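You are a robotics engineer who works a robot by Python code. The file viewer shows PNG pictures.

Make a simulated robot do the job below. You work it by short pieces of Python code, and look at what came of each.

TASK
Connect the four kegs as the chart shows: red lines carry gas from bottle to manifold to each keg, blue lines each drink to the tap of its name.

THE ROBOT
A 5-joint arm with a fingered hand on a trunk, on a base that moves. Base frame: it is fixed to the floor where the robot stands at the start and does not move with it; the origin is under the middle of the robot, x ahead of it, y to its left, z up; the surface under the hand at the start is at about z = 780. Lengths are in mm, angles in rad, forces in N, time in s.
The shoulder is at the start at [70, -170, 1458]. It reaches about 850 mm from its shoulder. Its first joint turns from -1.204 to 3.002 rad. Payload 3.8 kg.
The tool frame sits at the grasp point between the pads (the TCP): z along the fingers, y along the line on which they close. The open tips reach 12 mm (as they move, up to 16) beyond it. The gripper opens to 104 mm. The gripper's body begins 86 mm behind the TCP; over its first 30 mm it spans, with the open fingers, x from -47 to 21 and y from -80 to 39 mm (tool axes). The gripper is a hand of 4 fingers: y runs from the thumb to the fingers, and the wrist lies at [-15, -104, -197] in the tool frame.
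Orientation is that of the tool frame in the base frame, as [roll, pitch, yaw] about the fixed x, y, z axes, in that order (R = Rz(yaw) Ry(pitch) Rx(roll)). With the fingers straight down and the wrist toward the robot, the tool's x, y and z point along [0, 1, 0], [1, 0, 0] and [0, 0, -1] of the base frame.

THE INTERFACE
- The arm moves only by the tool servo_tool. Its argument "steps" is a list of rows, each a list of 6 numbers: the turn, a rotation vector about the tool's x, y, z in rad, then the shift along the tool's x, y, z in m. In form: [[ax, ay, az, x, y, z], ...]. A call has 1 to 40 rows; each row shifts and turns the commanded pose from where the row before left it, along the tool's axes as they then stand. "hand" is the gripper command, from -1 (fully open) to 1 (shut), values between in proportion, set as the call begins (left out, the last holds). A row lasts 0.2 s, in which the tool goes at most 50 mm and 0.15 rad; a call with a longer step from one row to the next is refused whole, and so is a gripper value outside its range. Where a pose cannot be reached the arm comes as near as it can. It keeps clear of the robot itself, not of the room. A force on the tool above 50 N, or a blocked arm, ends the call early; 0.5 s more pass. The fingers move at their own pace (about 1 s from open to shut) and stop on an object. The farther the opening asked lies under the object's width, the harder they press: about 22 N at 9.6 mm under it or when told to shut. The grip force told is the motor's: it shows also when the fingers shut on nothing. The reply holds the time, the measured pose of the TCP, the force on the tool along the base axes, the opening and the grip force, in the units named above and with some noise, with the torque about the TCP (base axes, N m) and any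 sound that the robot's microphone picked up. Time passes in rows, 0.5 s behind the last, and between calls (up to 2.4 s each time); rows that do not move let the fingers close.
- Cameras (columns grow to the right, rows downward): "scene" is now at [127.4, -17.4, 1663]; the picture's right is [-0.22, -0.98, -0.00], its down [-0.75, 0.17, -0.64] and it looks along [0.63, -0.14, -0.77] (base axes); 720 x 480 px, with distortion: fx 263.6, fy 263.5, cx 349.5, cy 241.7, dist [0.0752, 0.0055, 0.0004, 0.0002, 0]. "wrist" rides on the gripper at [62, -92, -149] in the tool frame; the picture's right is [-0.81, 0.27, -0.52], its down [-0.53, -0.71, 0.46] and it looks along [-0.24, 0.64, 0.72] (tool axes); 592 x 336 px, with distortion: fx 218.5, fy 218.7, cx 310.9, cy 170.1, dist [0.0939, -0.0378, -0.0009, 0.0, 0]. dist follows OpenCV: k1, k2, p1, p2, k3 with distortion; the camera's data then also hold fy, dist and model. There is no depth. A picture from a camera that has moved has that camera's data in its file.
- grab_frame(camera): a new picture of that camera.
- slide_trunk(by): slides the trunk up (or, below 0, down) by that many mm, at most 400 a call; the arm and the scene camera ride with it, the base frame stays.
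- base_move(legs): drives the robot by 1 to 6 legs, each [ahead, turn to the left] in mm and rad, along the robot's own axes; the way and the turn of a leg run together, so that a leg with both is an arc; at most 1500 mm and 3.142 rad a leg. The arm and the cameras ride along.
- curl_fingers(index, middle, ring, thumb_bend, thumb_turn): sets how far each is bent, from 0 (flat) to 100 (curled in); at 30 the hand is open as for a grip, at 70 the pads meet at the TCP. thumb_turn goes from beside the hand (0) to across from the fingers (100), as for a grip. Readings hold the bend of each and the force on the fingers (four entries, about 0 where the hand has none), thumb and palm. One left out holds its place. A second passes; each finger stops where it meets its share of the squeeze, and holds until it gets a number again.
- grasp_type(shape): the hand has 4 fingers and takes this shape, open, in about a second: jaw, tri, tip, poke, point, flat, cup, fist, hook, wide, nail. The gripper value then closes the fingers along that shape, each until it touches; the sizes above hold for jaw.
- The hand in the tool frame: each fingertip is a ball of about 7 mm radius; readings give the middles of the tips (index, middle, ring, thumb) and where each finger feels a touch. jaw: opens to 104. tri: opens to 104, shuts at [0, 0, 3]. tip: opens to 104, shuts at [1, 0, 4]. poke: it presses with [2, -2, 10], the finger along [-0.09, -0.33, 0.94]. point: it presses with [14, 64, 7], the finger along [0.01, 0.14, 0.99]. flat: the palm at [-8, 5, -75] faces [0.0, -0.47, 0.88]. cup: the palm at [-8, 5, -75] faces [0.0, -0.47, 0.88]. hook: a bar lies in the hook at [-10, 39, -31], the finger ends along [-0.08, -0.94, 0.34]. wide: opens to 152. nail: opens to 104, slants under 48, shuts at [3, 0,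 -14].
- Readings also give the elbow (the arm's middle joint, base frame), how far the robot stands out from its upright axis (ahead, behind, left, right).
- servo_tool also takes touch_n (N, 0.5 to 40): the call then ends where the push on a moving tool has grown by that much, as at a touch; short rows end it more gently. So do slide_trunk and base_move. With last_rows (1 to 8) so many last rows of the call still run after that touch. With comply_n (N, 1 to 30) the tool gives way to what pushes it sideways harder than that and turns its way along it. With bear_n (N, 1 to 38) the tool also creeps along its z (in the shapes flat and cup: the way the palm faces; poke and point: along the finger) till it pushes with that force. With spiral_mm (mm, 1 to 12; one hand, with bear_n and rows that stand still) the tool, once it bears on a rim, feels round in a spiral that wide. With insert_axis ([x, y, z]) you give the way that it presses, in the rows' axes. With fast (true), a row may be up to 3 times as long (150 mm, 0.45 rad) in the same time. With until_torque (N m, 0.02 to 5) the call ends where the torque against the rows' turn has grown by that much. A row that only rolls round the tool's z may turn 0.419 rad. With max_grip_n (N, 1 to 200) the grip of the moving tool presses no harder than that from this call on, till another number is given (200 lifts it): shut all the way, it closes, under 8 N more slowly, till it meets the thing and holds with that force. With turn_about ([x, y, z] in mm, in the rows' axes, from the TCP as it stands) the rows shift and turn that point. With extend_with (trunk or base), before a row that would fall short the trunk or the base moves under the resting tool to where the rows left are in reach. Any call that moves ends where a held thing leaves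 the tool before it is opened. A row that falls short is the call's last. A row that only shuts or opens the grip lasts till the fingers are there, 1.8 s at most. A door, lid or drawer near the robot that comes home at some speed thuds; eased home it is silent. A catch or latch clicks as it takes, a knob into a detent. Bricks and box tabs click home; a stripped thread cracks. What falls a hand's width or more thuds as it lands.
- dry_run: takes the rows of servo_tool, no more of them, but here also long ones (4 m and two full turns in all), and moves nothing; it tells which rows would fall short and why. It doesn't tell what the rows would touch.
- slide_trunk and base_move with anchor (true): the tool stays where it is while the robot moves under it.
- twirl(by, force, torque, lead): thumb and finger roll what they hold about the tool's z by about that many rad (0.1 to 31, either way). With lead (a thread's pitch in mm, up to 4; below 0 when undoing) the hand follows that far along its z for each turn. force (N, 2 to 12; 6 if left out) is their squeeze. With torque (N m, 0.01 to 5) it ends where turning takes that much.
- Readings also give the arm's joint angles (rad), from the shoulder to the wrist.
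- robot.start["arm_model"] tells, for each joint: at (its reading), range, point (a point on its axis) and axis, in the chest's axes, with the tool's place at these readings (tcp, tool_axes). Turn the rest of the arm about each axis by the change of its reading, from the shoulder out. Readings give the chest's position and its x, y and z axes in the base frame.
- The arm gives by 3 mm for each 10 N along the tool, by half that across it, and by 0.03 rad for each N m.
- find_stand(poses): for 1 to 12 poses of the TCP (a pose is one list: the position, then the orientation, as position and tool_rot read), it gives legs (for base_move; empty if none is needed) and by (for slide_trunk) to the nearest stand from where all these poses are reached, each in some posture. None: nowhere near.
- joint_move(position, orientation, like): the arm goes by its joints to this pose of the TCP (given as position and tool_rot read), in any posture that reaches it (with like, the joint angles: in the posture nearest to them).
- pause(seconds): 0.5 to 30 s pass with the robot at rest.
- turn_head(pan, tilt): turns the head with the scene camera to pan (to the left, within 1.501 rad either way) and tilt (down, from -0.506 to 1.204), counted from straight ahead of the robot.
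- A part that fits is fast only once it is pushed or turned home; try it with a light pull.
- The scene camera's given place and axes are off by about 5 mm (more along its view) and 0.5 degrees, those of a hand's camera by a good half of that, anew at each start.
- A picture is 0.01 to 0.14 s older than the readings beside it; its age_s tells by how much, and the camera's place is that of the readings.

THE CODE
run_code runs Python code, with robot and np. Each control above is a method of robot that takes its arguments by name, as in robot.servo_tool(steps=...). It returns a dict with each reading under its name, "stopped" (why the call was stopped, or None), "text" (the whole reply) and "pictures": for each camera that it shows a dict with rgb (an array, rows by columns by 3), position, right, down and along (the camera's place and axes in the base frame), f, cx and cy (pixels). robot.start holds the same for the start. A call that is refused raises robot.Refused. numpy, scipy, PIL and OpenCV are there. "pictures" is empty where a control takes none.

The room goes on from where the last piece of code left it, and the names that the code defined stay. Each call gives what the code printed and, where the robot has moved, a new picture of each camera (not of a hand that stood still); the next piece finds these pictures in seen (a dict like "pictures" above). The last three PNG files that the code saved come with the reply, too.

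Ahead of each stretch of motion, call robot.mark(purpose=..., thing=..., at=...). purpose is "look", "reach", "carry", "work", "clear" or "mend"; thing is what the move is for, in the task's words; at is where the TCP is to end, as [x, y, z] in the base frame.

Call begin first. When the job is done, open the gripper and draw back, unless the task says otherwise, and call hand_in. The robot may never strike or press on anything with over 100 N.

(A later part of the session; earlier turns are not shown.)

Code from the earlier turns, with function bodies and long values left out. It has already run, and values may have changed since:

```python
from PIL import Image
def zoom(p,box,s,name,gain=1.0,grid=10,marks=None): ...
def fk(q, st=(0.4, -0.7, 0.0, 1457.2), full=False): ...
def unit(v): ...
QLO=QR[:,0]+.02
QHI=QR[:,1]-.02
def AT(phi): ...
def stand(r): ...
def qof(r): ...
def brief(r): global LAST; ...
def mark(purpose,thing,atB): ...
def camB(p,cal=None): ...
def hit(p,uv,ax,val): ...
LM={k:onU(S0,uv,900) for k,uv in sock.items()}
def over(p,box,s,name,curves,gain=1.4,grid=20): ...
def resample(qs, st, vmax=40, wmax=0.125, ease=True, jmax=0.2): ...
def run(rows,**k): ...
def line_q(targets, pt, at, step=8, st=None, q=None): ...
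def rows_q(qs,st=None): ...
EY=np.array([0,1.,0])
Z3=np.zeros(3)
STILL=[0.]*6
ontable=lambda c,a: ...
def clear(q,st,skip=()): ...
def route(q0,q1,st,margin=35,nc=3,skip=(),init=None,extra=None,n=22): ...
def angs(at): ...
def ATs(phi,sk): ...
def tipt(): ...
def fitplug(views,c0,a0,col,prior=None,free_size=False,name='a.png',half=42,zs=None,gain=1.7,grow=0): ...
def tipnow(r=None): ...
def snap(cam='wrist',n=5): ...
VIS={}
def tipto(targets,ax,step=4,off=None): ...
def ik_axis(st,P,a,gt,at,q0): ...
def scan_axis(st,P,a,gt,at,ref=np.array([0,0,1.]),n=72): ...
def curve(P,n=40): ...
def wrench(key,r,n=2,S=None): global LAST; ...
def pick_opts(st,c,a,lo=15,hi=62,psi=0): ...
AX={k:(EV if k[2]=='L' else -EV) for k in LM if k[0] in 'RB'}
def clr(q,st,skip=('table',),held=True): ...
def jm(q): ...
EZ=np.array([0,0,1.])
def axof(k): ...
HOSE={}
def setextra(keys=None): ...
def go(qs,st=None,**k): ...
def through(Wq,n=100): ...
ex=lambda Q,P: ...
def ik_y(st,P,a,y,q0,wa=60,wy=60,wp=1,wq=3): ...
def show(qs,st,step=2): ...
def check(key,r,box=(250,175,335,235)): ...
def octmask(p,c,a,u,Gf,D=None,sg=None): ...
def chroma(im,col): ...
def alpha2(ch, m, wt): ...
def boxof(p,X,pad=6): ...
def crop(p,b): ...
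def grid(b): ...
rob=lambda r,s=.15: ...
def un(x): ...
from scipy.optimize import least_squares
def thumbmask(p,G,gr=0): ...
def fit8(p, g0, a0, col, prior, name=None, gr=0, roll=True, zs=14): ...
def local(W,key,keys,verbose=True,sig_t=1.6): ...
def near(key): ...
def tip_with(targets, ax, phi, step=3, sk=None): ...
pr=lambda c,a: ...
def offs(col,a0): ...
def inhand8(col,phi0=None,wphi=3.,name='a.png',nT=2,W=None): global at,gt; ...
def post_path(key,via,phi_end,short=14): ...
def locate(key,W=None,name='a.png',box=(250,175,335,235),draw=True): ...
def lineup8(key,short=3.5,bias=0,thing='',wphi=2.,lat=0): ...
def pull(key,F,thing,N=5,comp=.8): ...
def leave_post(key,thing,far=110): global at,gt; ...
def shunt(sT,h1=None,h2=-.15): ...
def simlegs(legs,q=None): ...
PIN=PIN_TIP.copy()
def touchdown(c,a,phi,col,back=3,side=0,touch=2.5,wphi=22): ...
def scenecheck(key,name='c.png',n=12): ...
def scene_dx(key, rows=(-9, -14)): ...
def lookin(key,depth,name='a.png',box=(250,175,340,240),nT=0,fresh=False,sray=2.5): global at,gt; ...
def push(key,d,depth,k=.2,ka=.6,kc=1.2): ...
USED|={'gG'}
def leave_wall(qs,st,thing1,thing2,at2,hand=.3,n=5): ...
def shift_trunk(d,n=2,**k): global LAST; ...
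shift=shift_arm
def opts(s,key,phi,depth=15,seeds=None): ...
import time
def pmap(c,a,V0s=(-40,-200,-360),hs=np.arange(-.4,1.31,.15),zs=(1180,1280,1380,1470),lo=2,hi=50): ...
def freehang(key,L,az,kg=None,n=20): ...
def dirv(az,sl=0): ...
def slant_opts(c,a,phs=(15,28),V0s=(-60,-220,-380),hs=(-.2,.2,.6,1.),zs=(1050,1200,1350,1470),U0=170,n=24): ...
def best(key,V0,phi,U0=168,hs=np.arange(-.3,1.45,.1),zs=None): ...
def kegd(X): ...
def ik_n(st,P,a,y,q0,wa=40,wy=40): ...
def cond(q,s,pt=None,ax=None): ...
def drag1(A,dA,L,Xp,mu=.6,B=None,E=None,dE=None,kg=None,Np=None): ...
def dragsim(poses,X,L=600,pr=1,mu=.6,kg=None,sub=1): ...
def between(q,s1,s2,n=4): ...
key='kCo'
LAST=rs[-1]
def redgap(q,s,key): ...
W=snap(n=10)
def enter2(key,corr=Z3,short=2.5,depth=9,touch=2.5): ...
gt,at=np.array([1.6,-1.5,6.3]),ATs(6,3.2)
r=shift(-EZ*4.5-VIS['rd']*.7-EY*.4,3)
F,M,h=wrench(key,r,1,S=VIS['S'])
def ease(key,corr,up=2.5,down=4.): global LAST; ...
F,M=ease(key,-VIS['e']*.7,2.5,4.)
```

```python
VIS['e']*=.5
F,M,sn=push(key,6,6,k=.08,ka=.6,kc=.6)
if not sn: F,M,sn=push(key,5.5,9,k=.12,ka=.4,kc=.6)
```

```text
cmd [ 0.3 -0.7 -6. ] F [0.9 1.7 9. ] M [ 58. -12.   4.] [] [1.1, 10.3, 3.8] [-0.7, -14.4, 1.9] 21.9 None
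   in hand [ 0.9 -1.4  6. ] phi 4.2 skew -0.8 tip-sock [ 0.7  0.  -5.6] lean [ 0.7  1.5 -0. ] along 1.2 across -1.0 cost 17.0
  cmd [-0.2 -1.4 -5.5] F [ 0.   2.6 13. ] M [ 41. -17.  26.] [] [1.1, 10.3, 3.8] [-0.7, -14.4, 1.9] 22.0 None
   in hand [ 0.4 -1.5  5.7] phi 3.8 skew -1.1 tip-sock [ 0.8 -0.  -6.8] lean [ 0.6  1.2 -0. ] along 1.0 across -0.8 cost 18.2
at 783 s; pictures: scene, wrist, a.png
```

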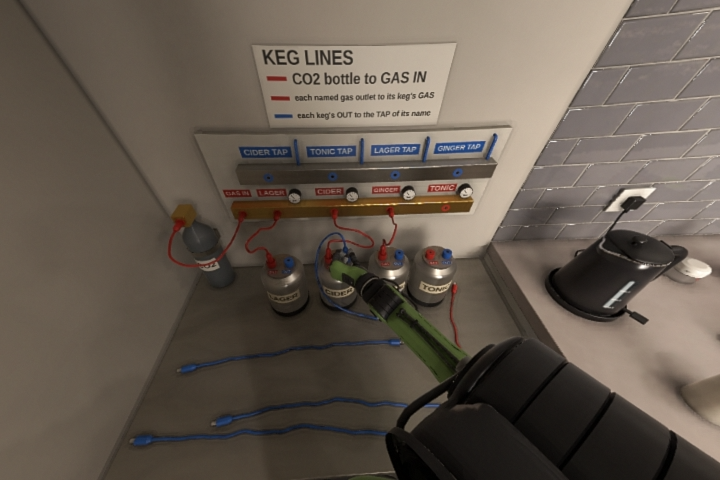

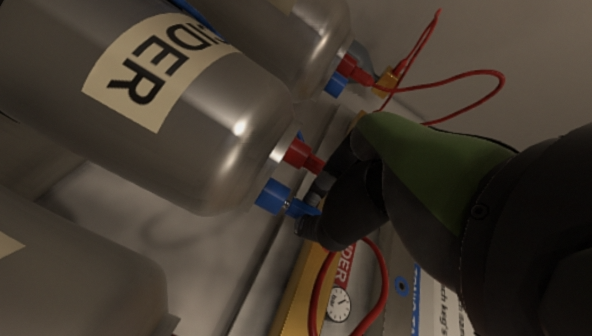

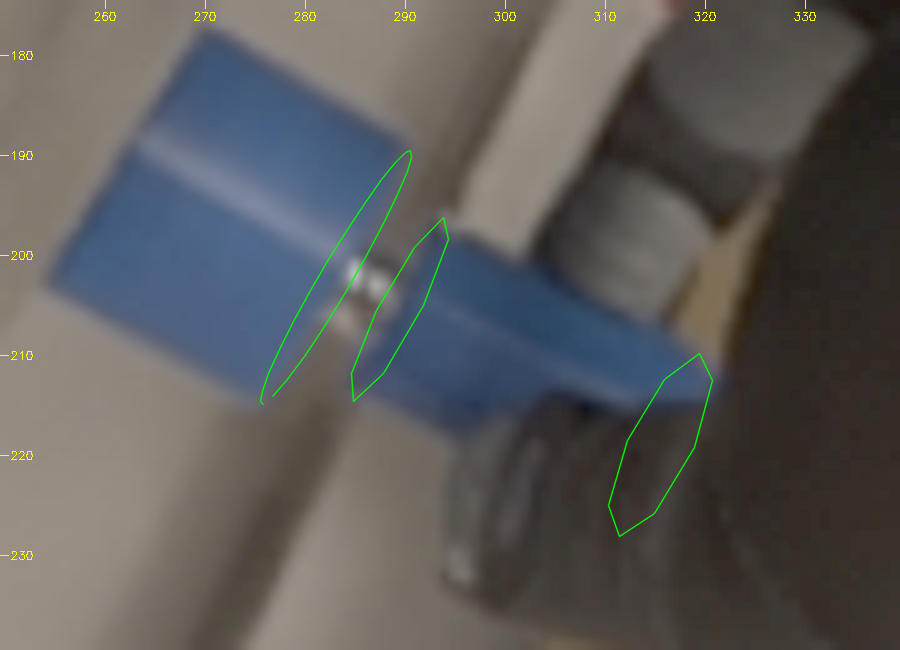

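```python
F,M,sn=push(key,4.5,10,k=.12,ka=.3,kc=.6)
```

```text
cmd [-0.1 -1.1 -4.5] F [ 1.8  2.7 17. ] M [75. 32. 25.] [] [0.2, 11.3, 3.8] [-0.2, -14.0, 2.5] 22.2 None
   in hand [-1.2 -0.5  6.9] phi 0.1 skew -3.6 tip-sock [ 0.  -0.6 -8.1] lean [ 1.6  1.8 -0. ] along 2.2 across -0.9 cost 16.9
at 785 s; pictures: scene, wrist, a.png
```

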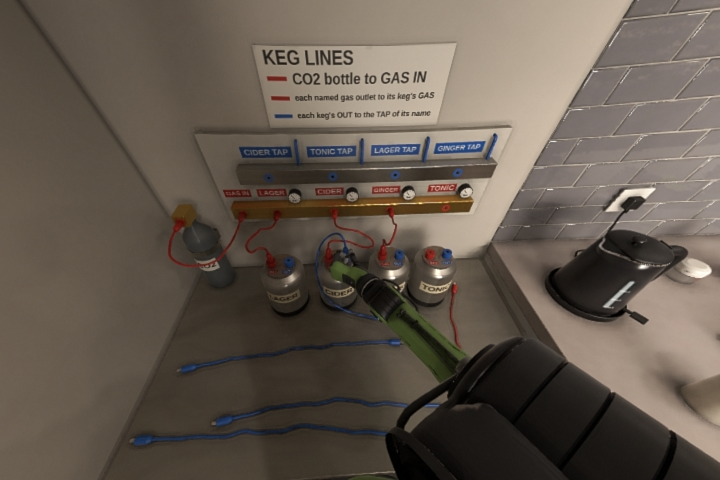

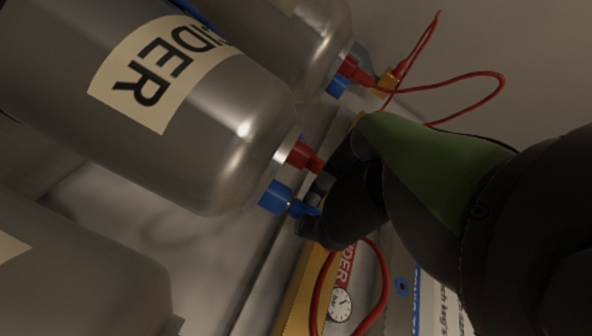

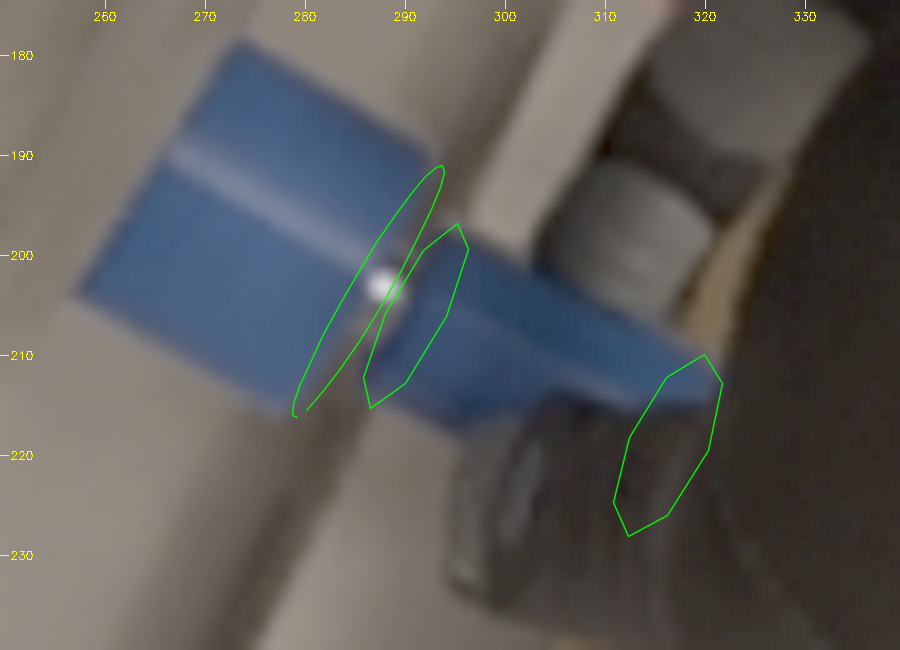

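```python
def nudge(key,d,depth=10):
    r=shift(np.array(d,float),3);F,M,h=wrench(key,r,1,S=VIS['S']);print('  cmd',np.round(d,1),'F',F.round(1),'M',M.round(),h,LAST['fingertips'][0],LAST['fingertips'][3],LAST['finger forces'][0],r['stopped'])
    if not h: lookin(key,depth)
    return F,M,bool(h)
F,M,sn=nudge(key,(-.8,-2.3,-1.))
```

```text
cmd [-0.8 -2.3 -1. ] F [ 2.5  6.2 14.9] M [37. 67. 27.] [] [1.0, 12.2, 3.7] [-1.3, -11.3, 2.0] 23.5 None
   in hand [-2.5  0.7  6.1] phi 0.8 skew -2.7 tip-sock [-0.3 -0.7 -9.3] lean [ 1.3  1.5 -0. ] along 1.9 across -0.7 cost 8.2
at 787 s; pictures: scene, wrist, a.png
```

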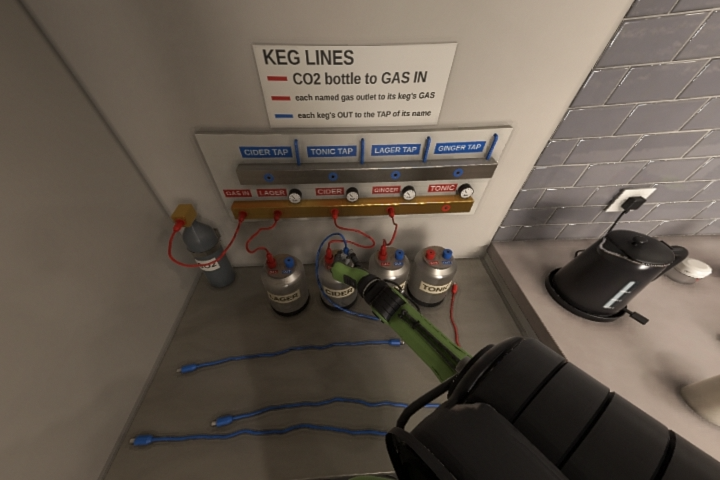

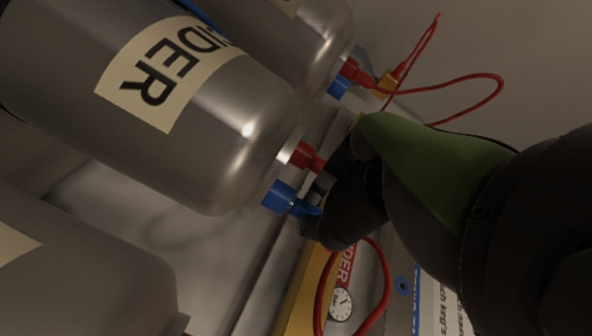

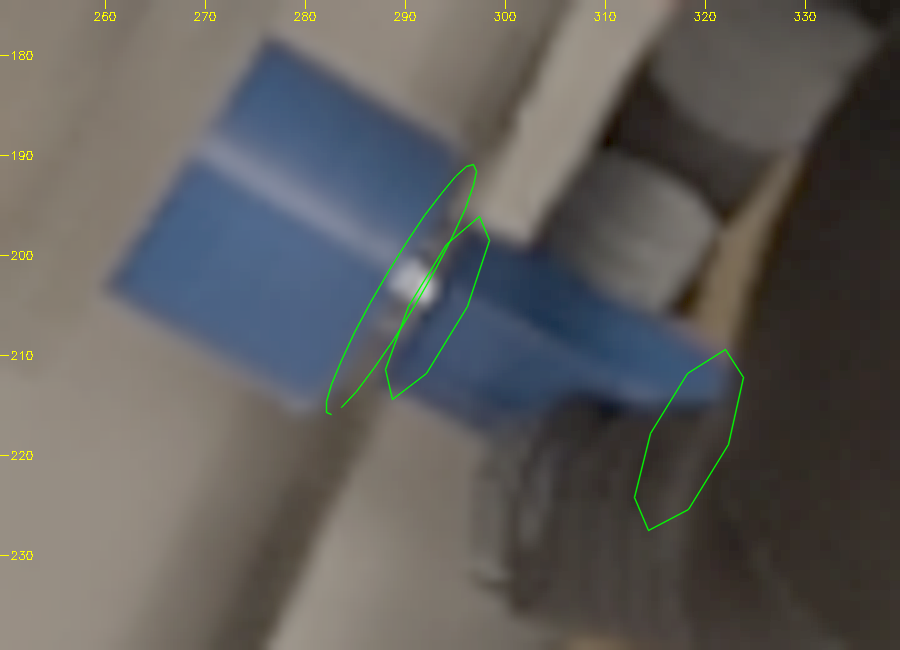

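```python
F,M,sn=nudge(key,(1.4,.3,-2.5),11)
```

```text
cmd [ 1.4  0.3 -2.5] F [ 1.3  6.4 12.7] M [69. 19. -2.] ['heard: snap'] [1.0, 12.2, 3.7] [-2.5, -12.3, 1.6] 23.6 None
at 789 s; pictures: scene, wrist
```

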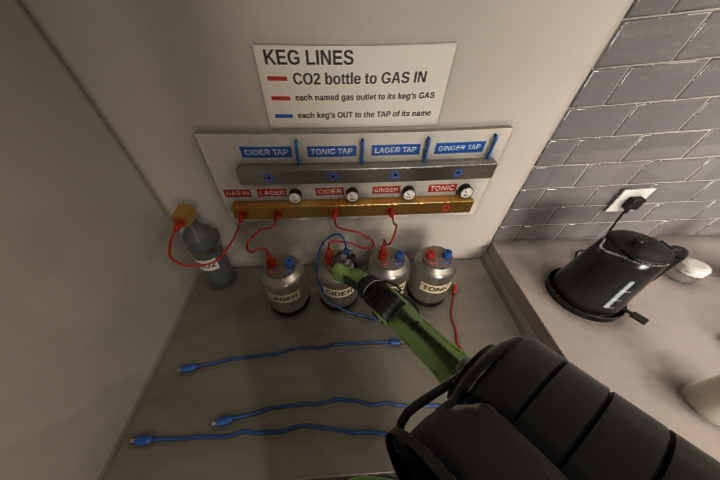

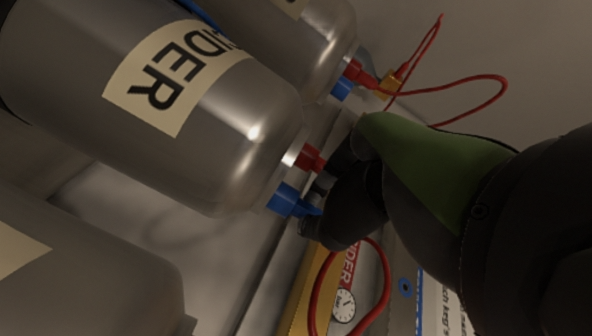

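```python
print(pull(key,F,'the plug in the CIDER keg OUT post',N=4.5,comp=.72))
```

```text
pull [-1.9  1.8 -3.4] moved [0.3 0.2 2.6] [] 21.5
True
at 790 s; pictures: scene, wrist, a.png
```

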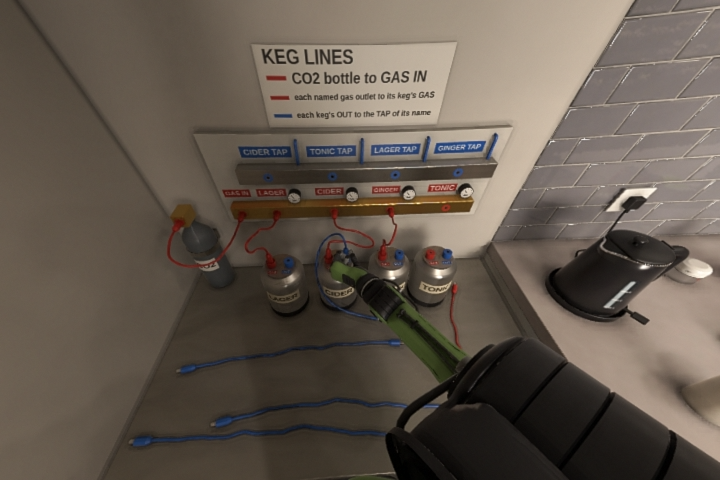

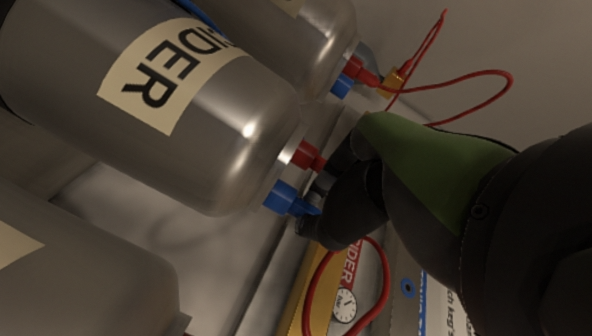

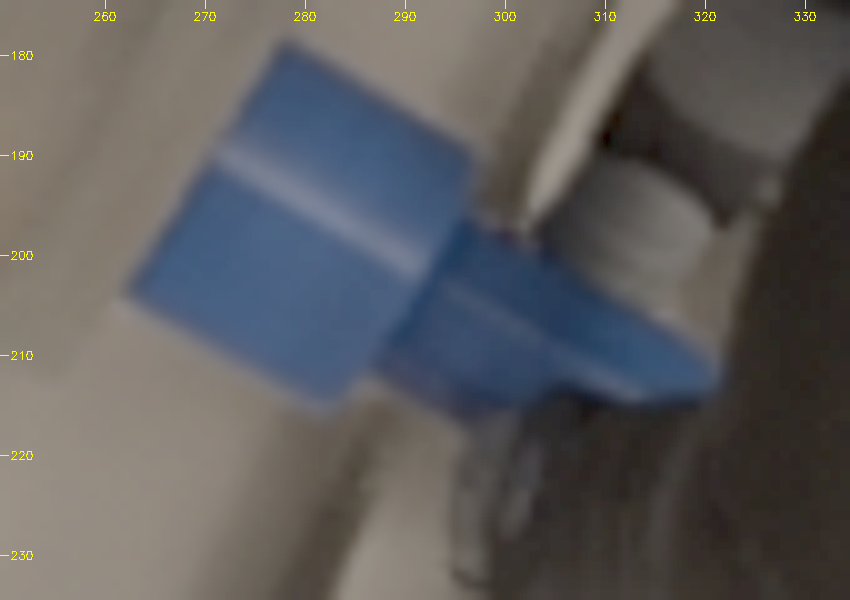

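```python
S=snap('scene',12);W=snap(n=4);Image.fromarray(zoom(S,(305,215,475,370),6,None,1.8,20)).save('a.png')
for uv in ((340,305),(360,315),(378,318)):
    print(uv,[hit(S,np.array(uv,float),2,z).round().tolist() for z in (785,830,880,930)])
print(camB(S)[0].round())
```

```text
(340, 305) [[777.0, -175.0, 785.0], [749.0, -175.0, 830.0], [719.0, -175.0, 880.0], [689.0, -175.0, 930.0]]
(360, 315) [[735.0, -240.0, 785.0], [710.0, -237.0, 830.0], [683.0, -233.0, 880.0], [655.0, -229.0, 930.0]]
(378, 318) [[721.0, -299.0, 785.0], [697.0, -292.0, 830.0], [670.0, -284.0, 880.0], [644.0, -277.0, 930.0]]
[ 291. -177. 1586.]
at 790 s; pictures: a.png
```

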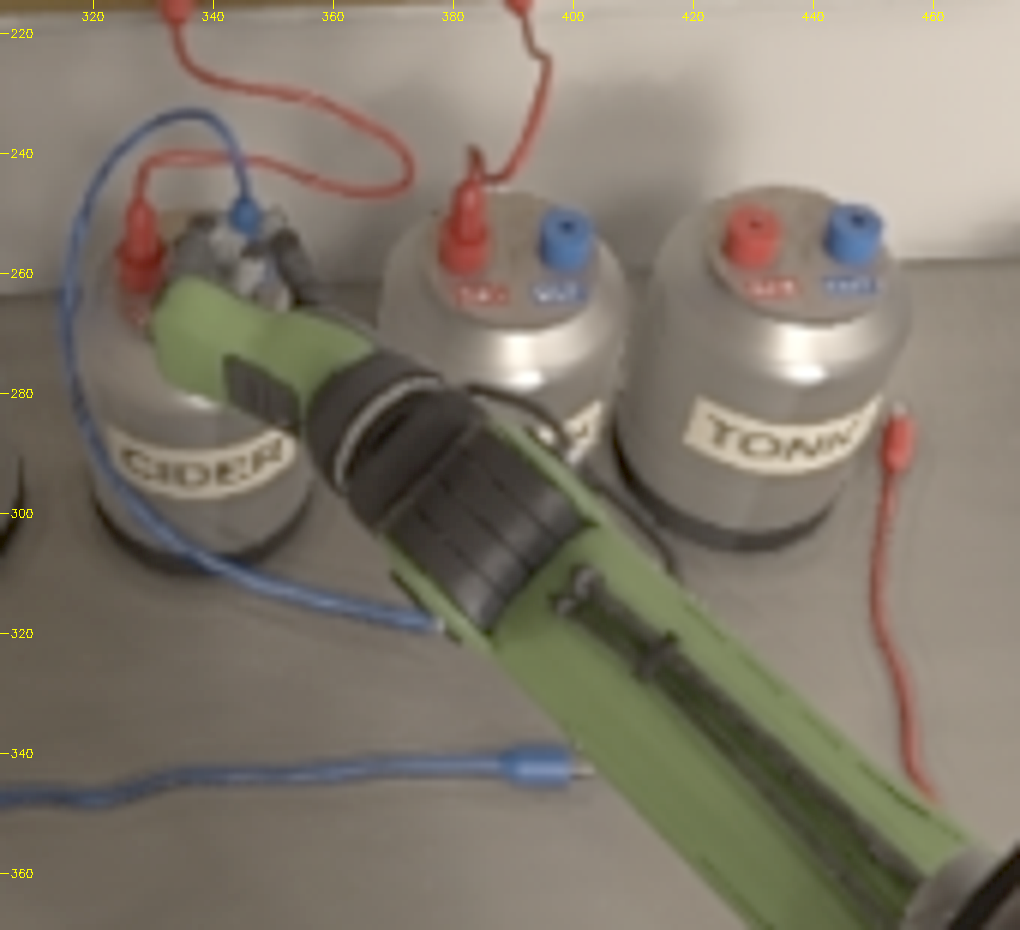

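```python
st=stand(LAST);q0=qof(LAST);p_,R=fk(q0,st);p0=p_+R@PIN;away=unit(-R[:,2]*[1,1,0]);gt,at=PIN.copy(),AT(6)
HOSE['B4']=curve([(821,-196,1000),(823,-196,1040),(845,-175,1085),(840,-120,1050),(790,-110,960),(745,-150,860),(728,-230,800),(720,-300,786),(715,-360,787)],20)
setextra(['R5','R2','R3','B4'])
cT=np.array([715.,-350,788]);aT=np.array([0,-1.,0])
for z in (1370,1300,1230):
    s=(st[0],st[1],st[2],z)
    for ph,q in pick_opts(s,cT,-aT,-30,45): print(z,round(ph),q.round(2),clr(q,s))
W1=ik_y(st,p0+away*14-EZ*1,R@at,R[:,1],q0,wa=40,wy=120);W2=ik_y(st,p0+away*45-EZ*3-EY*3,R@at,R[:,1],W1,wa=30,wy=80);W3=ik_y(st,p0+away*110-EZ*10-EY*40,R@at,R[:,1],W2,wa=15,wy=20)
show(through([q0,W1,W2,W3],20),st,3)
```

```text
1370 -6 [-0.24  0.54  1.57 -0.88  0.77] (-1, 'kegG', 18)
1300 -12 [-0.26  0.64  1.83 -1.14  0.8 ] (-4, 'kegG', 18)
1230 -18 [-0.21  0.68  2.02 -1.46  0.71] (-2, 'kegG', 18)
1230 32 [-0.76  1.26  1.76 -0.12  2.05] (7, 'kegG', 18)
[-0.15  0.46  1.78 -0.16 -1.1 ] [ 820. -195. 1008.] [-0.   -0.06 -1.  ] [ 0.08  1.   -0.06] 0 (-13, 'kegC', 27)
[-0.2   0.46  1.85 -0.22 -1.08] [ 800. -194. 1007.] [-0.04 -0.06 -1.  ] [ 0.07  1.   -0.06] 8 (-8, 'kegC', 27)
[-0.26  0.46  1.92 -0.27 -1.06] [ 779. -194. 1006.] [-0.08 -0.06 -1.  ] [ 0.06  1.   -0.06] 17 (2, 'kegC', 27)
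[-0.31  0.47  1.98 -0.3  -1.03] [ 759. -198. 1003.] [-0.11 -0.06 -0.99] [ 0.04  1.   -0.06] 25 (8, 'kegC', 27)
[-0.37  0.51  2.04 -0.33 -0.99] [ 743. -204. 1001.] [-0.15 -0.07 -0.99] [ 0.03  1.   -0.07] 31 (25, 'kegC', 27)
[-0.42  0.57  2.08 -0.35 -0.93] [ 728. -213. 1000.] [-0.18 -0.08 -0.98] [ 0.01  1.   -0.08] 31 (39, 'kegC', 27)
[-0.48  0.64  2.12 -0.36 -0.87] [ 715. -223.  999.] [-0.21 -0.1  -0.97] [-0.02  0.99 -0.1 ] 31 (52, 'kegC', 27)
[-0.5   0.66  2.13 -0.36 -0.84] [ 711. -226.  998.] [-0.23 -0.11 -0.97] [-0.03  0.99 -0.11] 31 (56, 'kegC', 27)
at 790 s; pictures: none, as the robot has not moved
```

```python
qv=ik_y(st,(672,-365,890),unit([0,1,-.0]),unit([1,0,.3]),[-.35,.65,1.9,-.9,.7],wa=20,wy=30)
Wm=(W3+qv)/2+[-.04,0,.06,0,0]
qs=resample(through([q0,W1,W2,W3,Wm,qv],200),st,vmax=34,wmax=.13,jmax=.15);show(qs,st,3)
assert min(clr(q,st)[0] for q in qs[6:])>25
r=leave_wall(qs,st,'the plug in the CIDER keg OUT post','free plug of the blue CIDER line',cT,hand=.52,n=6);USED.add('kCo')
W=snap();S=snap('scene',8);Image.fromarray(zoom(S,(305,215,475,370),6,None,1.8,20)).save('a.png')
```

```text
[-0.15  0.46  1.78 -0.16 -1.1 ] [ 820. -195. 1008.] [-0.   -0.06 -1.  ] [ 0.08  1.   -0.06] 0 (-13, 'kegC', 27)
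[-0.39  0.55  2.06 -0.32 -0.97] [ 737. -208. 1005.] [-0.14 -0.08 -0.99] [ 0.    1.   -0.09] 29 (32, 'kegC', 27)
[-0.55  0.72  2.13 -0.43 -0.57] [ 695. -251.  967.] [-0.43  0.   -0.9 ] [ 0.06  1.   -0.03] 31 (73, 'kegC', 25)
[-0.59  0.76  2.13 -0.51 -0.16] [ 675. -272.  940.] [-0.61  0.27 -0.74] [0.29 0.95 0.11] 28 (83, 'kegG', 26)
[-0.61  0.8   2.13 -0.59  0.25] [ 662. -286.  924.] [-0.64  0.56 -0.52] [0.55 0.81 0.19] 25 (77, 'kegG', 20)
[-0.63  0.86  2.11 -0.68  0.67] [ 657. -308.  910.] [-0.52  0.8  -0.3 ] [0.79 0.58 0.18] 22 (64, 'kegG', 20)
[-0.64  0.91  2.05 -0.76  1.08] [ 662. -341.  896.] [-0.24  0.96 -0.13] [0.96 0.26 0.13] 20 (55, 'kegG', 19)
[-0.65  0.94  2.01 -0.82  1.35] [ 672. -365.  890.] [-0.01  1.   -0.04] [0.99 0.02 0.1 ] 19 (49, 'kegG', 18)
[-0.65  0.94  2.01 -0.82  1.35] [ 672. -365.  890.] [-0.01  1.   -0.04] [0.99 0.02 0.1 ] 19 (49, 'kegG', 18)
t=793.9 stop=None P=[ 692.7 -250.4  969.1] F=[-0.8 -0.2 -0.5] T=[-0.02 -0.   -0.01] w=24.6 gf=0.1 q=[-0.546  0.714  2.135 -0.433 -0.579] st=[ 167.36  -196.686    0.55  1373.1  ]
    ["joints allow a turn about the tool's z of: [0.0, 0.0]"]
t=798.1 stop=None P=[ 672.  -365.5  894.6] F=[-0.3 -0.3 -0.1] T=[ 0.01 -0.01  0.01] w=24.6 gf=0.0 q=[-0.644  0.944  2.014 -0.829  1.351] st=[ 167.497 -196.971    0.55  1373.1  ]
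    ["joints allow a turn about the tool's z of: [0.175, -0.175]"]
at 798 s; pictures: scene, wrist, a.png
```

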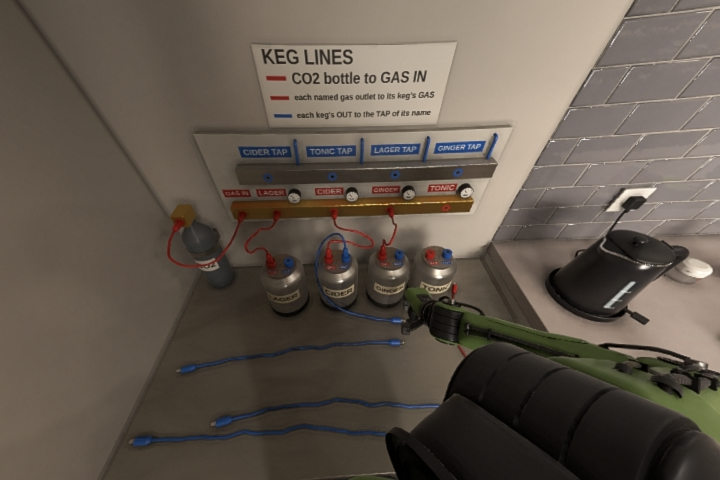

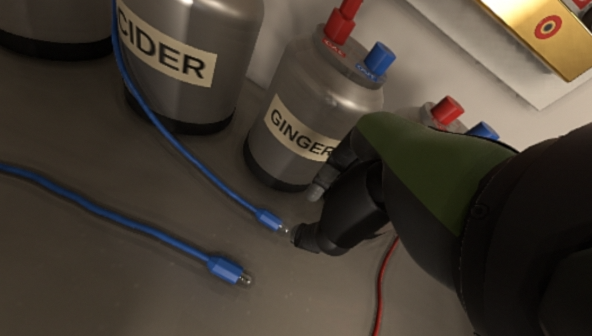

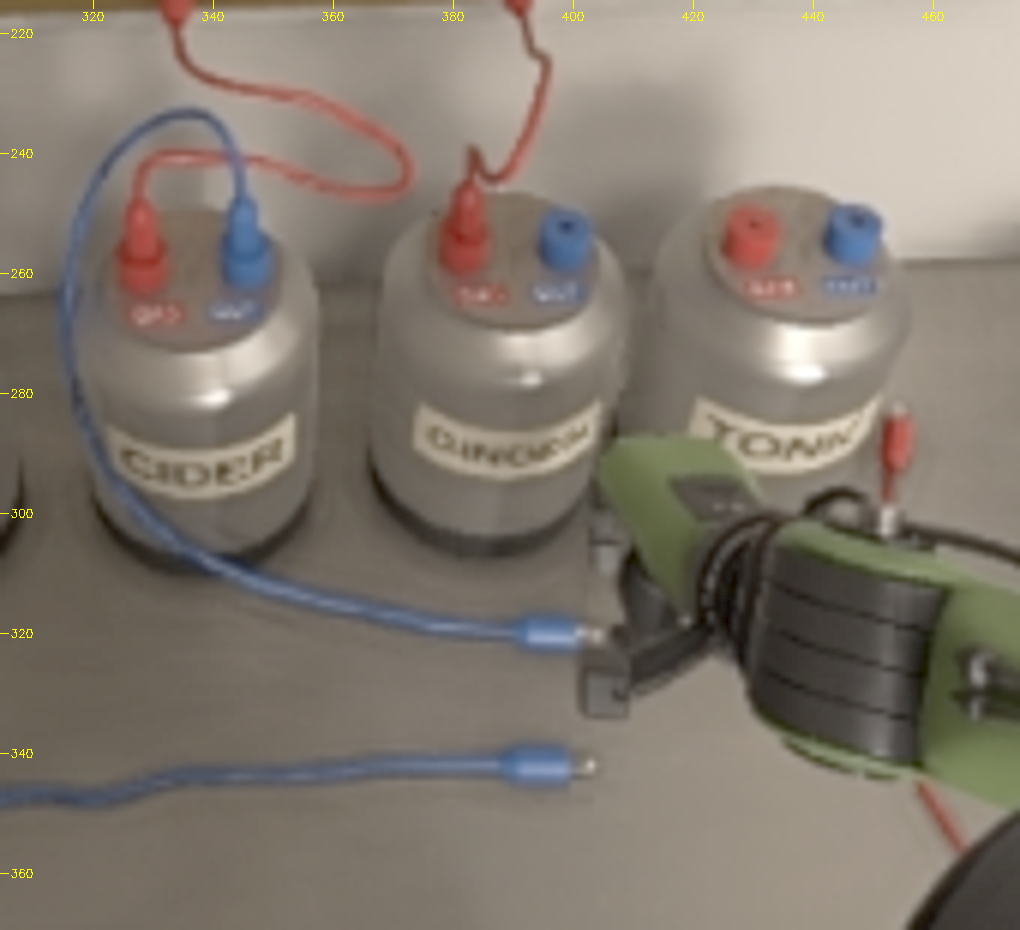

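```python
c,a=fitplug([W,S],cT,aT,'b',lambda c,a:[(c[2]+14*a[2]-788)*1.],half=36,name='b.png',grow=-3);print(c.round(1),a.round(3),fitplug.cost)
c3,a3=fitplug([W,S],LM['B3R'],AX['B3R'],'b',ontable,half=36,name=None);print(c3.round(1),a3.round(3))
A=LM['kCo']+EZ*33;Xi=curve(HOSE['B4'][2:-1].tolist()+[c-a*19],25);Xi[0]=A
cur=[];res={}
for kg in (1.4e-7,4e-7,1e-6):
    X=Xi.copy()
    for it in range(3): X,M=drag1(A,EZ,556,X,mu=0,E=c-a*19,dE=a,kg=kg)
    res[kg]=X;cur.append(X);print(kg,X[::3].round().astype(int).tolist())
over(S,(295,205,425,335),7,'a.png',cur,1.8,20);over(W,(60,0,330,260),3.5,'c.png',cur,1.6,50);
```

```text
[ 707.  -355.8  792.1] [ 0.067 -0.954 -0.292] 3.461292660986533
[ 638.1 -338.4  788. ] [-0.05  -0.998 -0.038]
1.4e-07 [[821, -196, 1023], [791, -186, 1083], [727, -168, 1091], [674, -158, 1050], [650, -164, 985], [652, -186, 920], [670, -224, 864], [691, -275, 823], [704, -338, 796]]
4e-07 [[821, -196, 1023], [788, -171, 1073], [735, -132, 1058], [699, -114, 1003], [681, -120, 936], [678, -153, 876], [686, -206, 832], [697, -271, 809], [705, -338, 793]]
1e-06 [[821, -196, 1023], [798, -148, 1050], [776, -107, 1000], [762, -93, 934], [749, -102, 866], [732, -139, 811], [716, -201, 786], [706, -269, 789], [706, -338, 787]]
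at 798 s; pictures: b.png, a.png, c.png
```

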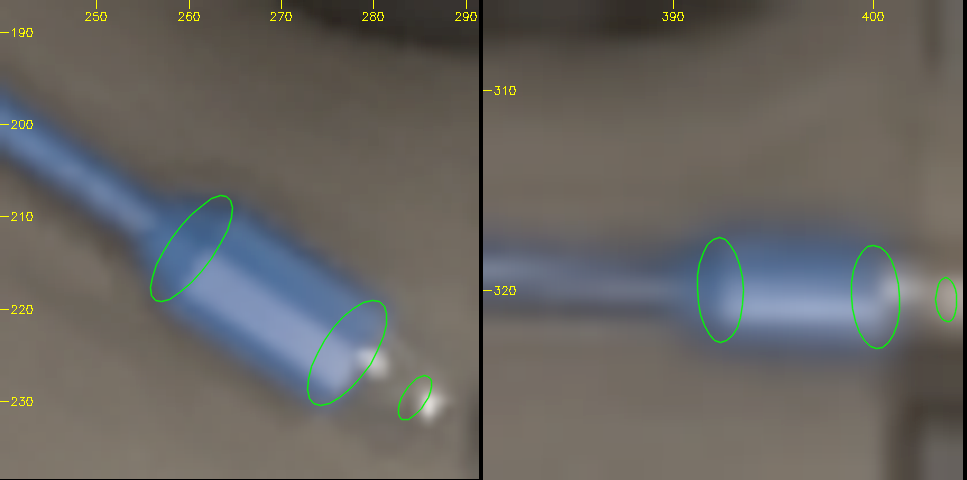

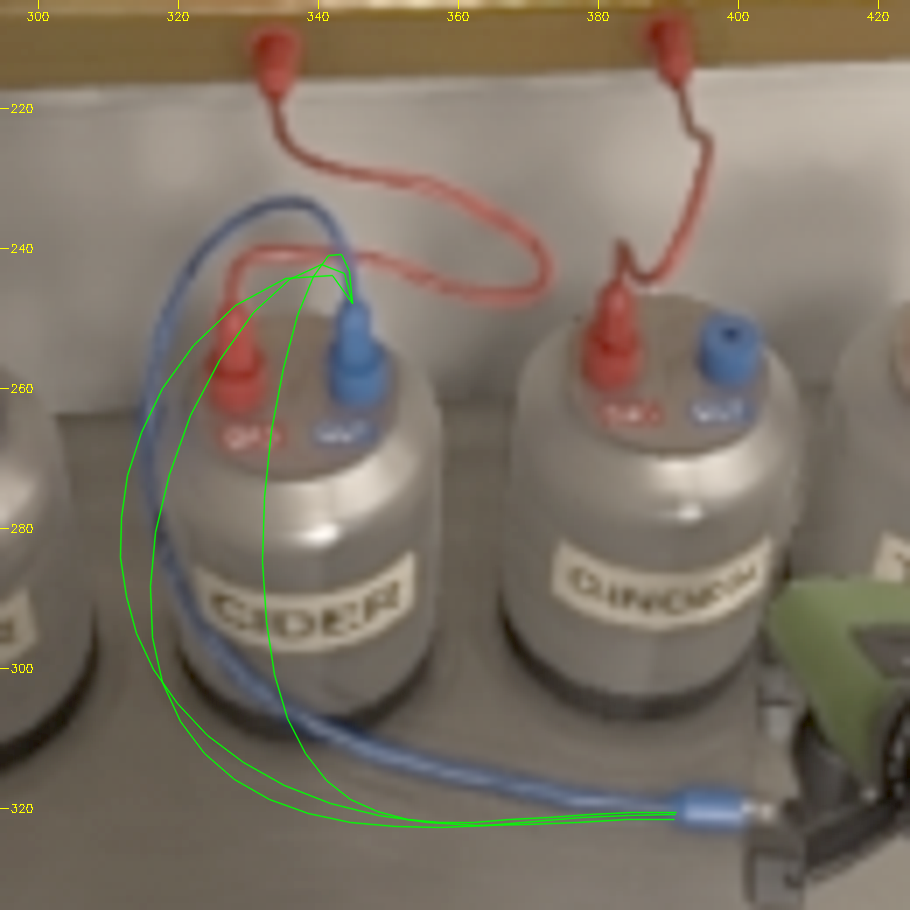

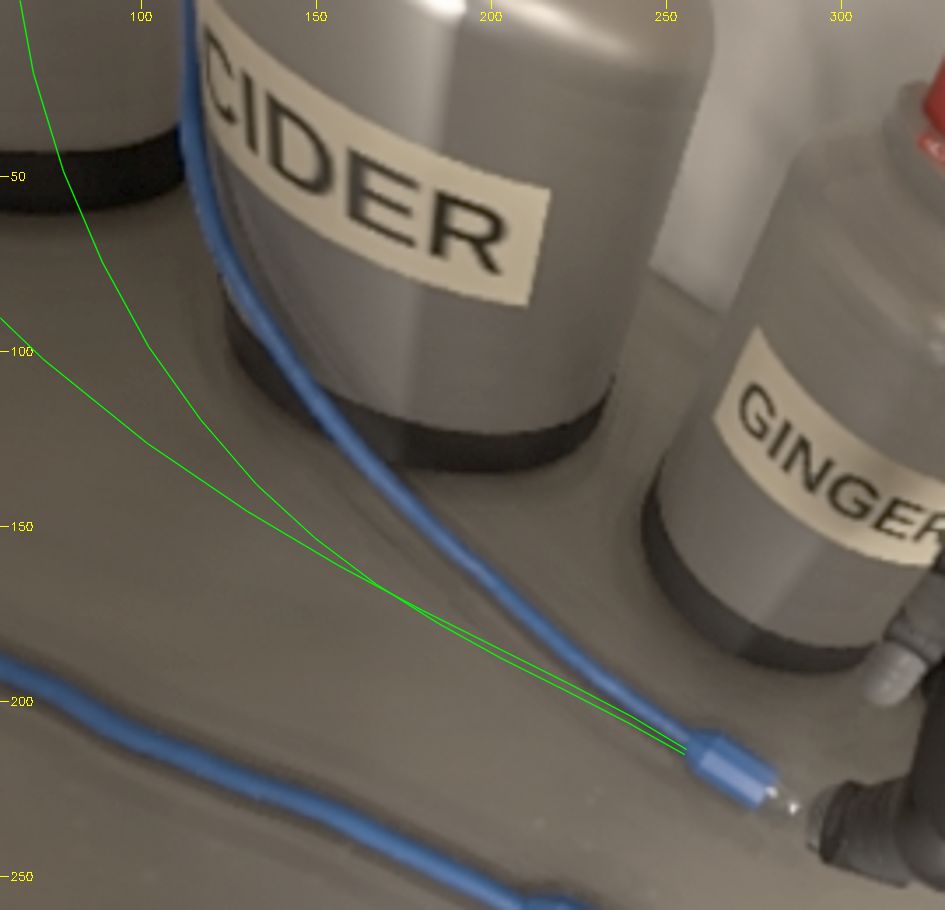

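```python
cT,aT=c.copy(),unit([0,-.94,-.33]);setextra(['R5','R2','R3']);t0=time.time();out=[]
for V0 in (-60,-197,-330):
  for h in np.arange(-.3,1.4,.12):
    for z in (1000,1080,1160,1240,1320,1400,1480):
        s=(172,V0,h,z)
        for ph in (2,14,26,38):
            for q in scan_axis(s,cT,aT,PIN+AT(ph)*2,AT(ph),n=30):
                y=fk(q,s)[1][:,1]
                if jm(q)>.03 and abs(y[2])<.62 and y[0]<0: out.append((abs(y[2]),ph,s,q,y,clr(q,s,())))
print(len(out),time.time()-t0)
out.sort(key=lambda o:o[0])
for o in [o for o in out if o[5][0]>-8][:20]: print(o[1],np.round(o[2],2),o[3].round(2),o[4].round(2),o[5])
```

```text
14 27.01185369491577
14 [ 172.   -330.     -0.06 1320.  ] [ 0.84 -0.28  0.4  -1.62 -2.91] [-0.96  0.09 -0.26] (-6, 'kegG', 10)
2 [ 172.   -330.      0.54 1160.  ] [-1.05  2.5   1.78  0.51 -0.02] [-0.93  0.12 -0.34] (-3, 'kegT', 23)
38 [ 172.    -60.      0.18 1400.  ] [ 0.66  0.26  0.41 -1.41 -2.87] [-0.92  0.13 -0.36] (-3, 'kegG', 10)
38 [ 172.  -197.     0.3 1400. ] [ 0.49  0.15  0.77 -1.59 -2.63] [-0.91  0.14 -0.4 ] (2, 'kegG', 10)
14 [ 172.   -330.      0.06 1320.  ] [ 0.53 -0.2   1.04 -1.76 -2.87] [-0.91  0.14 -0.4 ] (17, 'kegG', 10)
38 [ 172.  -197.     0.3 1400. ] [ 0.43  0.15  0.89 -1.58 -2.59] [-0.87  0.16 -0.46] (10, 'table', 20)
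26 [ 172.  -330.     0.3 1320. ] [ 0.41 -0.03  1.25 -1.84 -2.6 ] [-0.87  0.16 -0.46] (15, 'table', 19)
26 [ 172.  -330.     0.3 1400. ] [ 0.45 -0.03  0.9  -1.51 -2.6 ] [-0.86  0.17 -0.47] (15, 'table', 19)
14 [ 172.   -330.      0.06 1400.  ] [ 0.52 -0.18  0.76 -1.38 -2.87] [-0.86  0.17 -0.49] (14, 'table', 18)
38 [ 172.   -330.      0.54 1400.  ] [ 0.3   0.12  1.09 -1.55 -2.25] [-0.78  0.21 -0.59] (7, 'table', 19)
14 [ 172.   -330.      0.18 1240.  ] [ 0.32 -0.14  1.65 -1.91 -2.76] [-0.76  0.21 -0.61] (7, 'table', 18)
38 [ 172.    -60.      0.06 1320.  ] [ 0.38  0.19  1.25 -1.68 -2.74] [-0.76  0.21 -0.61] (6, 'table', 19)
at 798 s; pictures: none, as the robot has not moved
```

```python
st=stand(LAST);out=[]
for h in np.arange(.05,.66,.05):
    for z in (1300,1340,1373,1410,1450):
        s=(st[0],st[1],h,z)
        for ph in (20,26,32,38):
            for q0 in ([.45,.1,.9,-1.6,-2.6],):
                q,e=ik_axis(s,cT,aT,PIN+AT(ph)*2,AT(ph),np.array(q0))
                if e<.3 and jm(q)>.05:
                    R=fk(q,s)[1];out.append((ph,round(h,2),z,q.round(2),R[:,1].round(2),clr(q,s),round(cond(q,s,PIN,AT(ph)))))
for o in sorted([o for o in out if o[5][0]>6 and abs(o[4][2])<.55],key=lambda o:abs(o[4][2]))[:24]: print(*o)
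```

```text
32 0.2 1373 [ 0.39  0.09  1.08 -1.62 -2.68] [-0.84  0.18 -0.52] (24, 'kegG', 10) 7
at 798 s; pictures: none, as the robot has not moved
```

```python
def ik_roll(st,g,a,phi,yz,q0,wphi=22,wsk=150,wyz=200,pt=None):
    pt=PIN if pt is None else pt
    def f(q):
        p,R=fk(q,st);t=R.T@a;return np.r_[p+R@pt-g,wyz*(R[2,1]-yz),wsk*t[1],wphi*(np.arctan2(t[2],t[0])-np.radians(phi))]
    return least_squares(f,np.clip(q0,QLO+.05,QHI-.05),bounds=(QLO+.04,QHI-.04)).x
g=cT-aT*3
for z in (1330,1373,1420):
    for h in (.1,.2,.3,.4,.5):
        s=(st[0],st[1],h,z);row=[]
        for yz in (-.38,-.48):
            q=ik_roll(s,g,aT,28,yz,[.45,.1,.9,-1.6,-2.6],wphi=30);p_,R=fk(q,s);row+=[q.round(2),angs(R.T@aT),R[2,1].round(2),np.linalg.norm(p_+R@PIN-g).round(1),clr(q,s),'|']
        print(z,h,*row)
```

```text
1330 0.1 [ 0.53  0.02  1.02 -1.82 -2.86] phi 26.7 skew -0.0 -0.38 0.0 (5, 'kegG', 10) | [ 0.44  0.02  1.17 -1.77 -2.82] phi 26.6 skew -0.0 -0.48 0.0 (21, 'kegG', 10) |
1330 0.2 [ 0.49  0.09  1.06 -1.85 -2.75] phi 32.5 skew 0.1 -0.38 0.1 (2, 'kegG', 10) | [ 0.41  0.09  1.21 -1.81 -2.7 ] phi 32.4 skew 0.1 -0.48 0.1 (18, 'kegG', 10) |
1330 0.3 [ 0.45  0.16  1.08 -1.89 -2.64] phi 38.9 skew 0.4 -0.38 0.3 (0, 'kegG', 10) | [ 0.38  0.16  1.22 -1.84 -2.57] phi 38.8 skew 0.4 -0.48 0.3 (15, 'kegG', 10) |
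1330 0.4 [ 0.43  0.23  1.07 -1.92 -2.53] phi 45.9 skew 0.7 -0.38 0.5 (2, 'kegG', 10) | [ 0.35  0.23  1.2  -1.88 -2.45] phi 45.9 skew 0.7 -0.48 0.5 (14, 'kegG', 10) |
1330 0.5 [ 0.41  0.29  1.02 -1.94 -2.41] phi 53.4 skew 1.0 -0.38 0.8 (-8, 'kegC', 26) | [ 0.34  0.29  1.14 -1.91 -2.32] phi 53.7 skew 1.1 -0.48 0.8 (5, 'kegC', 26) |
1373 0.1 [ 0.57  0.02  0.79 -1.63 -2.86] phi 26.6 skew -0.0 -0.38 0.0 (5, 'kegG', 10) | [ 0.46  0.02  0.98 -1.6  -2.82] phi 26.5 skew -0.0 -0.48 0.0 (21, 'kegG', 10) |
1373 0.2 [ 0.52  0.09  0.85 -1.68 -2.76] phi 32.1 skew 0.1 -0.38 0.1 (2, 'kegG', 10) | [ 0.43  0.09  1.02 -1.64 -2.7 ] phi 32.0 skew 0.1 -0.48 0.1 (18, 'kegG', 10) |
1373 0.3 [ 0.49  0.15  0.88 -1.71 -2.65] phi 38.1 skew 0.3 -0.38 0.2 (0, 'kegG', 10) | [ 0.4   0.15  1.04 -1.68 -2.58] phi 38.1 skew 0.4 -0.48 0.3 (15, 'kegG', 10) |
1373 0.4 [ 0.46  0.22  0.87 -1.74 -2.53] phi 44.7 skew 0.6 -0.38 0.4 (1, 'kegG', 10) | [ 0.37  0.22  1.02 -1.71 -2.45] phi 44.7 skew 0.6 -0.48 0.5 (14, 'kegG', 10) |
1373 0.5 [ 0.45  0.28  0.81 -1.75 -2.42] phi 51.7 skew 0.9 -0.38 0.7 (-3, 'kegC', 26) | [ 0.37  0.28  0.96 -1.73 -2.33] phi 52.1 skew 1.0 -0.48 0.8 (11, 'kegC', 26) |
1420 0.1 [ 0.78  0.02  0.19 -1.24 -2.87] phi 26.2 skew 0.0 -0.38 0.7 (6, 'kegG', 10) | [ 0.54  0.02  0.67 -1.37 -2.82] phi 26.4 skew -0.1 -0.48 0.0 (21, 'kegG', 10) |
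1420 0.2 [ 0.65  0.08  0.44 -1.39 -2.77] phi 31.3 skew 0.1 -0.38 0.1 (2, 'kegG', 10) | [ 0.49  0.08  0.74 -1.42 -2.71] phi 31.4 skew 0.1 -0.48 0.1 (18, 'kegG', 10) |
1420 0.3 [ 0.59  0.14  0.51 -1.44 -2.66] phi 36.8 skew 0.3 -0.38 0.2 (0, 'kegG', 10) | [ 0.46  0.14  0.77 -1.46 -2.59] phi 37.0 skew 0.3 -0.48 0.2 (16, 'kegG', 10) |
1420 0.4 [ 0.57  0.2   0.51 -1.47 -2.56] phi 42.7 skew 0.5 -0.38 0.5 (0, 'kegG', 10) | [ 0.44  0.2   0.75 -1.49 -2.47] phi 43.1 skew 0.6 -0.48 0.4 (14, 'kegG', 10) |
1420 0.5 [ 0.57  0.26  0.42 -1.46 -2.46] phi 48.8 skew 0.6 -0.38 0.9 (2, 'kegG', 10) | [ 0.44  0.26  0.68 -1.5  -2.35] phi 49.7 skew 0.8 -0.48 0.7 (15, 'kegG', 10) |
at 798 s; pictures: none, as the robot has not moved
```

```python
HOSE['B4']=curve([(821,-196,1000),(823,-196,1040),(845,-175,1095),(840,-115,1060),(790,-105,970),(748,-150,890),(728,-220,840),(715,-290,812),cT-aT*19,cT+aT*20],20)
sP=(st[0],st[1],.15,st[3]);setextra(['R5','R2','R3'])
qP=ik_roll(sP,g,aT,29,-.43,[.45,.1,.9,-1.6,-2.7],wphi=20);p_,R=fk(qP,sP);d=unit(-R[:,2]+EZ*.15)
qpre=ik_roll(sP,g+d*50,aT,29,-.5,qP,wphi=10,wyz=40);print(qP.round(2),clr(qP,sP),qpre.round(2),fk(qpre,sP)[0].round(),fk(qpre,sP)[1][:,1].round(2),clear(qpre,sP))
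simlegs([[0,.15-st[2]]])
setextra(['R5','R2','R3','B4'])
qs=resample(route(qof(LAST),qpre,sP,margin=45),sP,vmax=42,wmax=.14,jmax=.2);print(len(qs));show(qs,sP,4)
```

```text
[ 0.49  0.05  0.92 -1.64 -2.78] (11, 'kegG', 10) [ 0.35  0.04  1.32 -1.81 -2.75] [ 688. -343.  842.] [-0.85  0.18 -0.5 ] (27, 'x2', 9)
[ 0.  -0.4] [ 167.5  -196.97    0.15 1373.1 ] (59, 'kegG', 18) [ 567. -549.  895.]
29
[-0.64  0.94  2.01 -0.83  1.35] [ 567. -548.  891.] [ 0.38  0.92 -0.04] [ 0.92 -0.38  0.1 ] 19 (93, 'table', 27)
[-0.44  0.71  1.96 -0.96  0.67] [ 588. -538.  876.] [ 0.12  0.93 -0.35] [ 0.99 -0.1   0.07] 20 (71, 'table', 27)
[-0.23  0.49  1.87 -1.13 -0.09] [ 612. -515.  860.] [-0.31  0.76 -0.58] [ 0.95  0.25 -0.18] 20 (52, 'table', 27)
[-0.07  0.33  1.76 -1.31 -0.75] [ 630. -485.  851.] [-0.72  0.42 -0.55] [ 0.69  0.53 -0.49] 16 (45, 'table', 27)
[ 0.06  0.22  1.66 -1.49 -1.32] [ 643. -453.  847.] [-0.94 -0.01 -0.34] [ 0.24  0.68 -0.69] 12 (46, 'table', 27)
[ 0.17  0.14  1.55 -1.65 -1.85] [ 657. -418.  845.] [-0.88 -0.47 -0.11] [-0.26  0.65 -0.71] 11 (46, 'table', 25)
[ 0.27  0.08  1.43 -1.77 -2.36] [ 673. -378.  841.] [-0.56 -0.83  0.02] [-0.67  0.44 -0.6 ] 12 (45, 'table', 25)
[ 0.35  0.04  1.32 -1.81 -2.75] [ 690. -344.  839.] [-0.2  -0.98 -0.  ] [-0.85  0.18 -0.5 ] 13 (27, 'x2', 9)
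[ 0.35  0.04  1.32 -1.81 -2.75] [ 690. -344.  839.] [-0.2  -0.98 -0.  ] [-0.85  0.18 -0.5 ] 13 (27, 'x2', 9)
at 798 s; pictures: none, as the robot has not moved
```

```python
mark('reach','free plug of the blue CIDER line',cT)
brief(robot.base_move(legs=[[0,float(.15-stand(LAST)[2])]]))
st=stand(LAST);qpre=ik_roll(st,g+d*50,aT,29,-.5,qpre,wphi=10,wyz=40)
qs=resample(route(qof(LAST),qpre,st,margin=45),st,vmax=42,wmax=.14,jmax=.2);r=go(qs)
Wp=W;W=snap();S2=snap('scene',8)
for vs,nm in (([W],None),([W,Wp],'a.png')):
    cc,aa=fitplug(vs,cT,aT,'b',lambda c,a:[(c[2]+25*a[2]-784.5)*1.],half=36,name=nm,grow=-2);print(cc.round(1),aa.round(3),round(fitplug.cost,1))
```

```text
t=799.9 stop=None P=[ 565.4 -551.   893.3] F=[-0.6 -0.8 -0.9] T=[-0.02 -0.    0.02] w=24.6 gf=0.1 q=[-0.646  0.946  2.014 -0.829  1.351] st=[ 167.67  -196.748    0.147 1373.1  ]
t=806.3 stop=None P=[ 687.5 -344.   841.6] F=[-0.4  0.3  1.1] T=[-0.    0.01  0.02] w=24.6 gf=0.1 q=[ 0.347  0.037  1.321 -1.812 -2.752] st=[ 167.373 -196.786    0.147 1373.1  ]
    ["joints allow a turn about the tool's z of: [0.0, 0.0]"]
[ 710.1 -354.8  789.7] [-0.092 -0.974 -0.206] 1.5
[ 710.1 -355.7  787.2] [-0.077 -0.993 -0.09 ] 8.1
at 806 s; pictures: scene, wrist, a.png
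```

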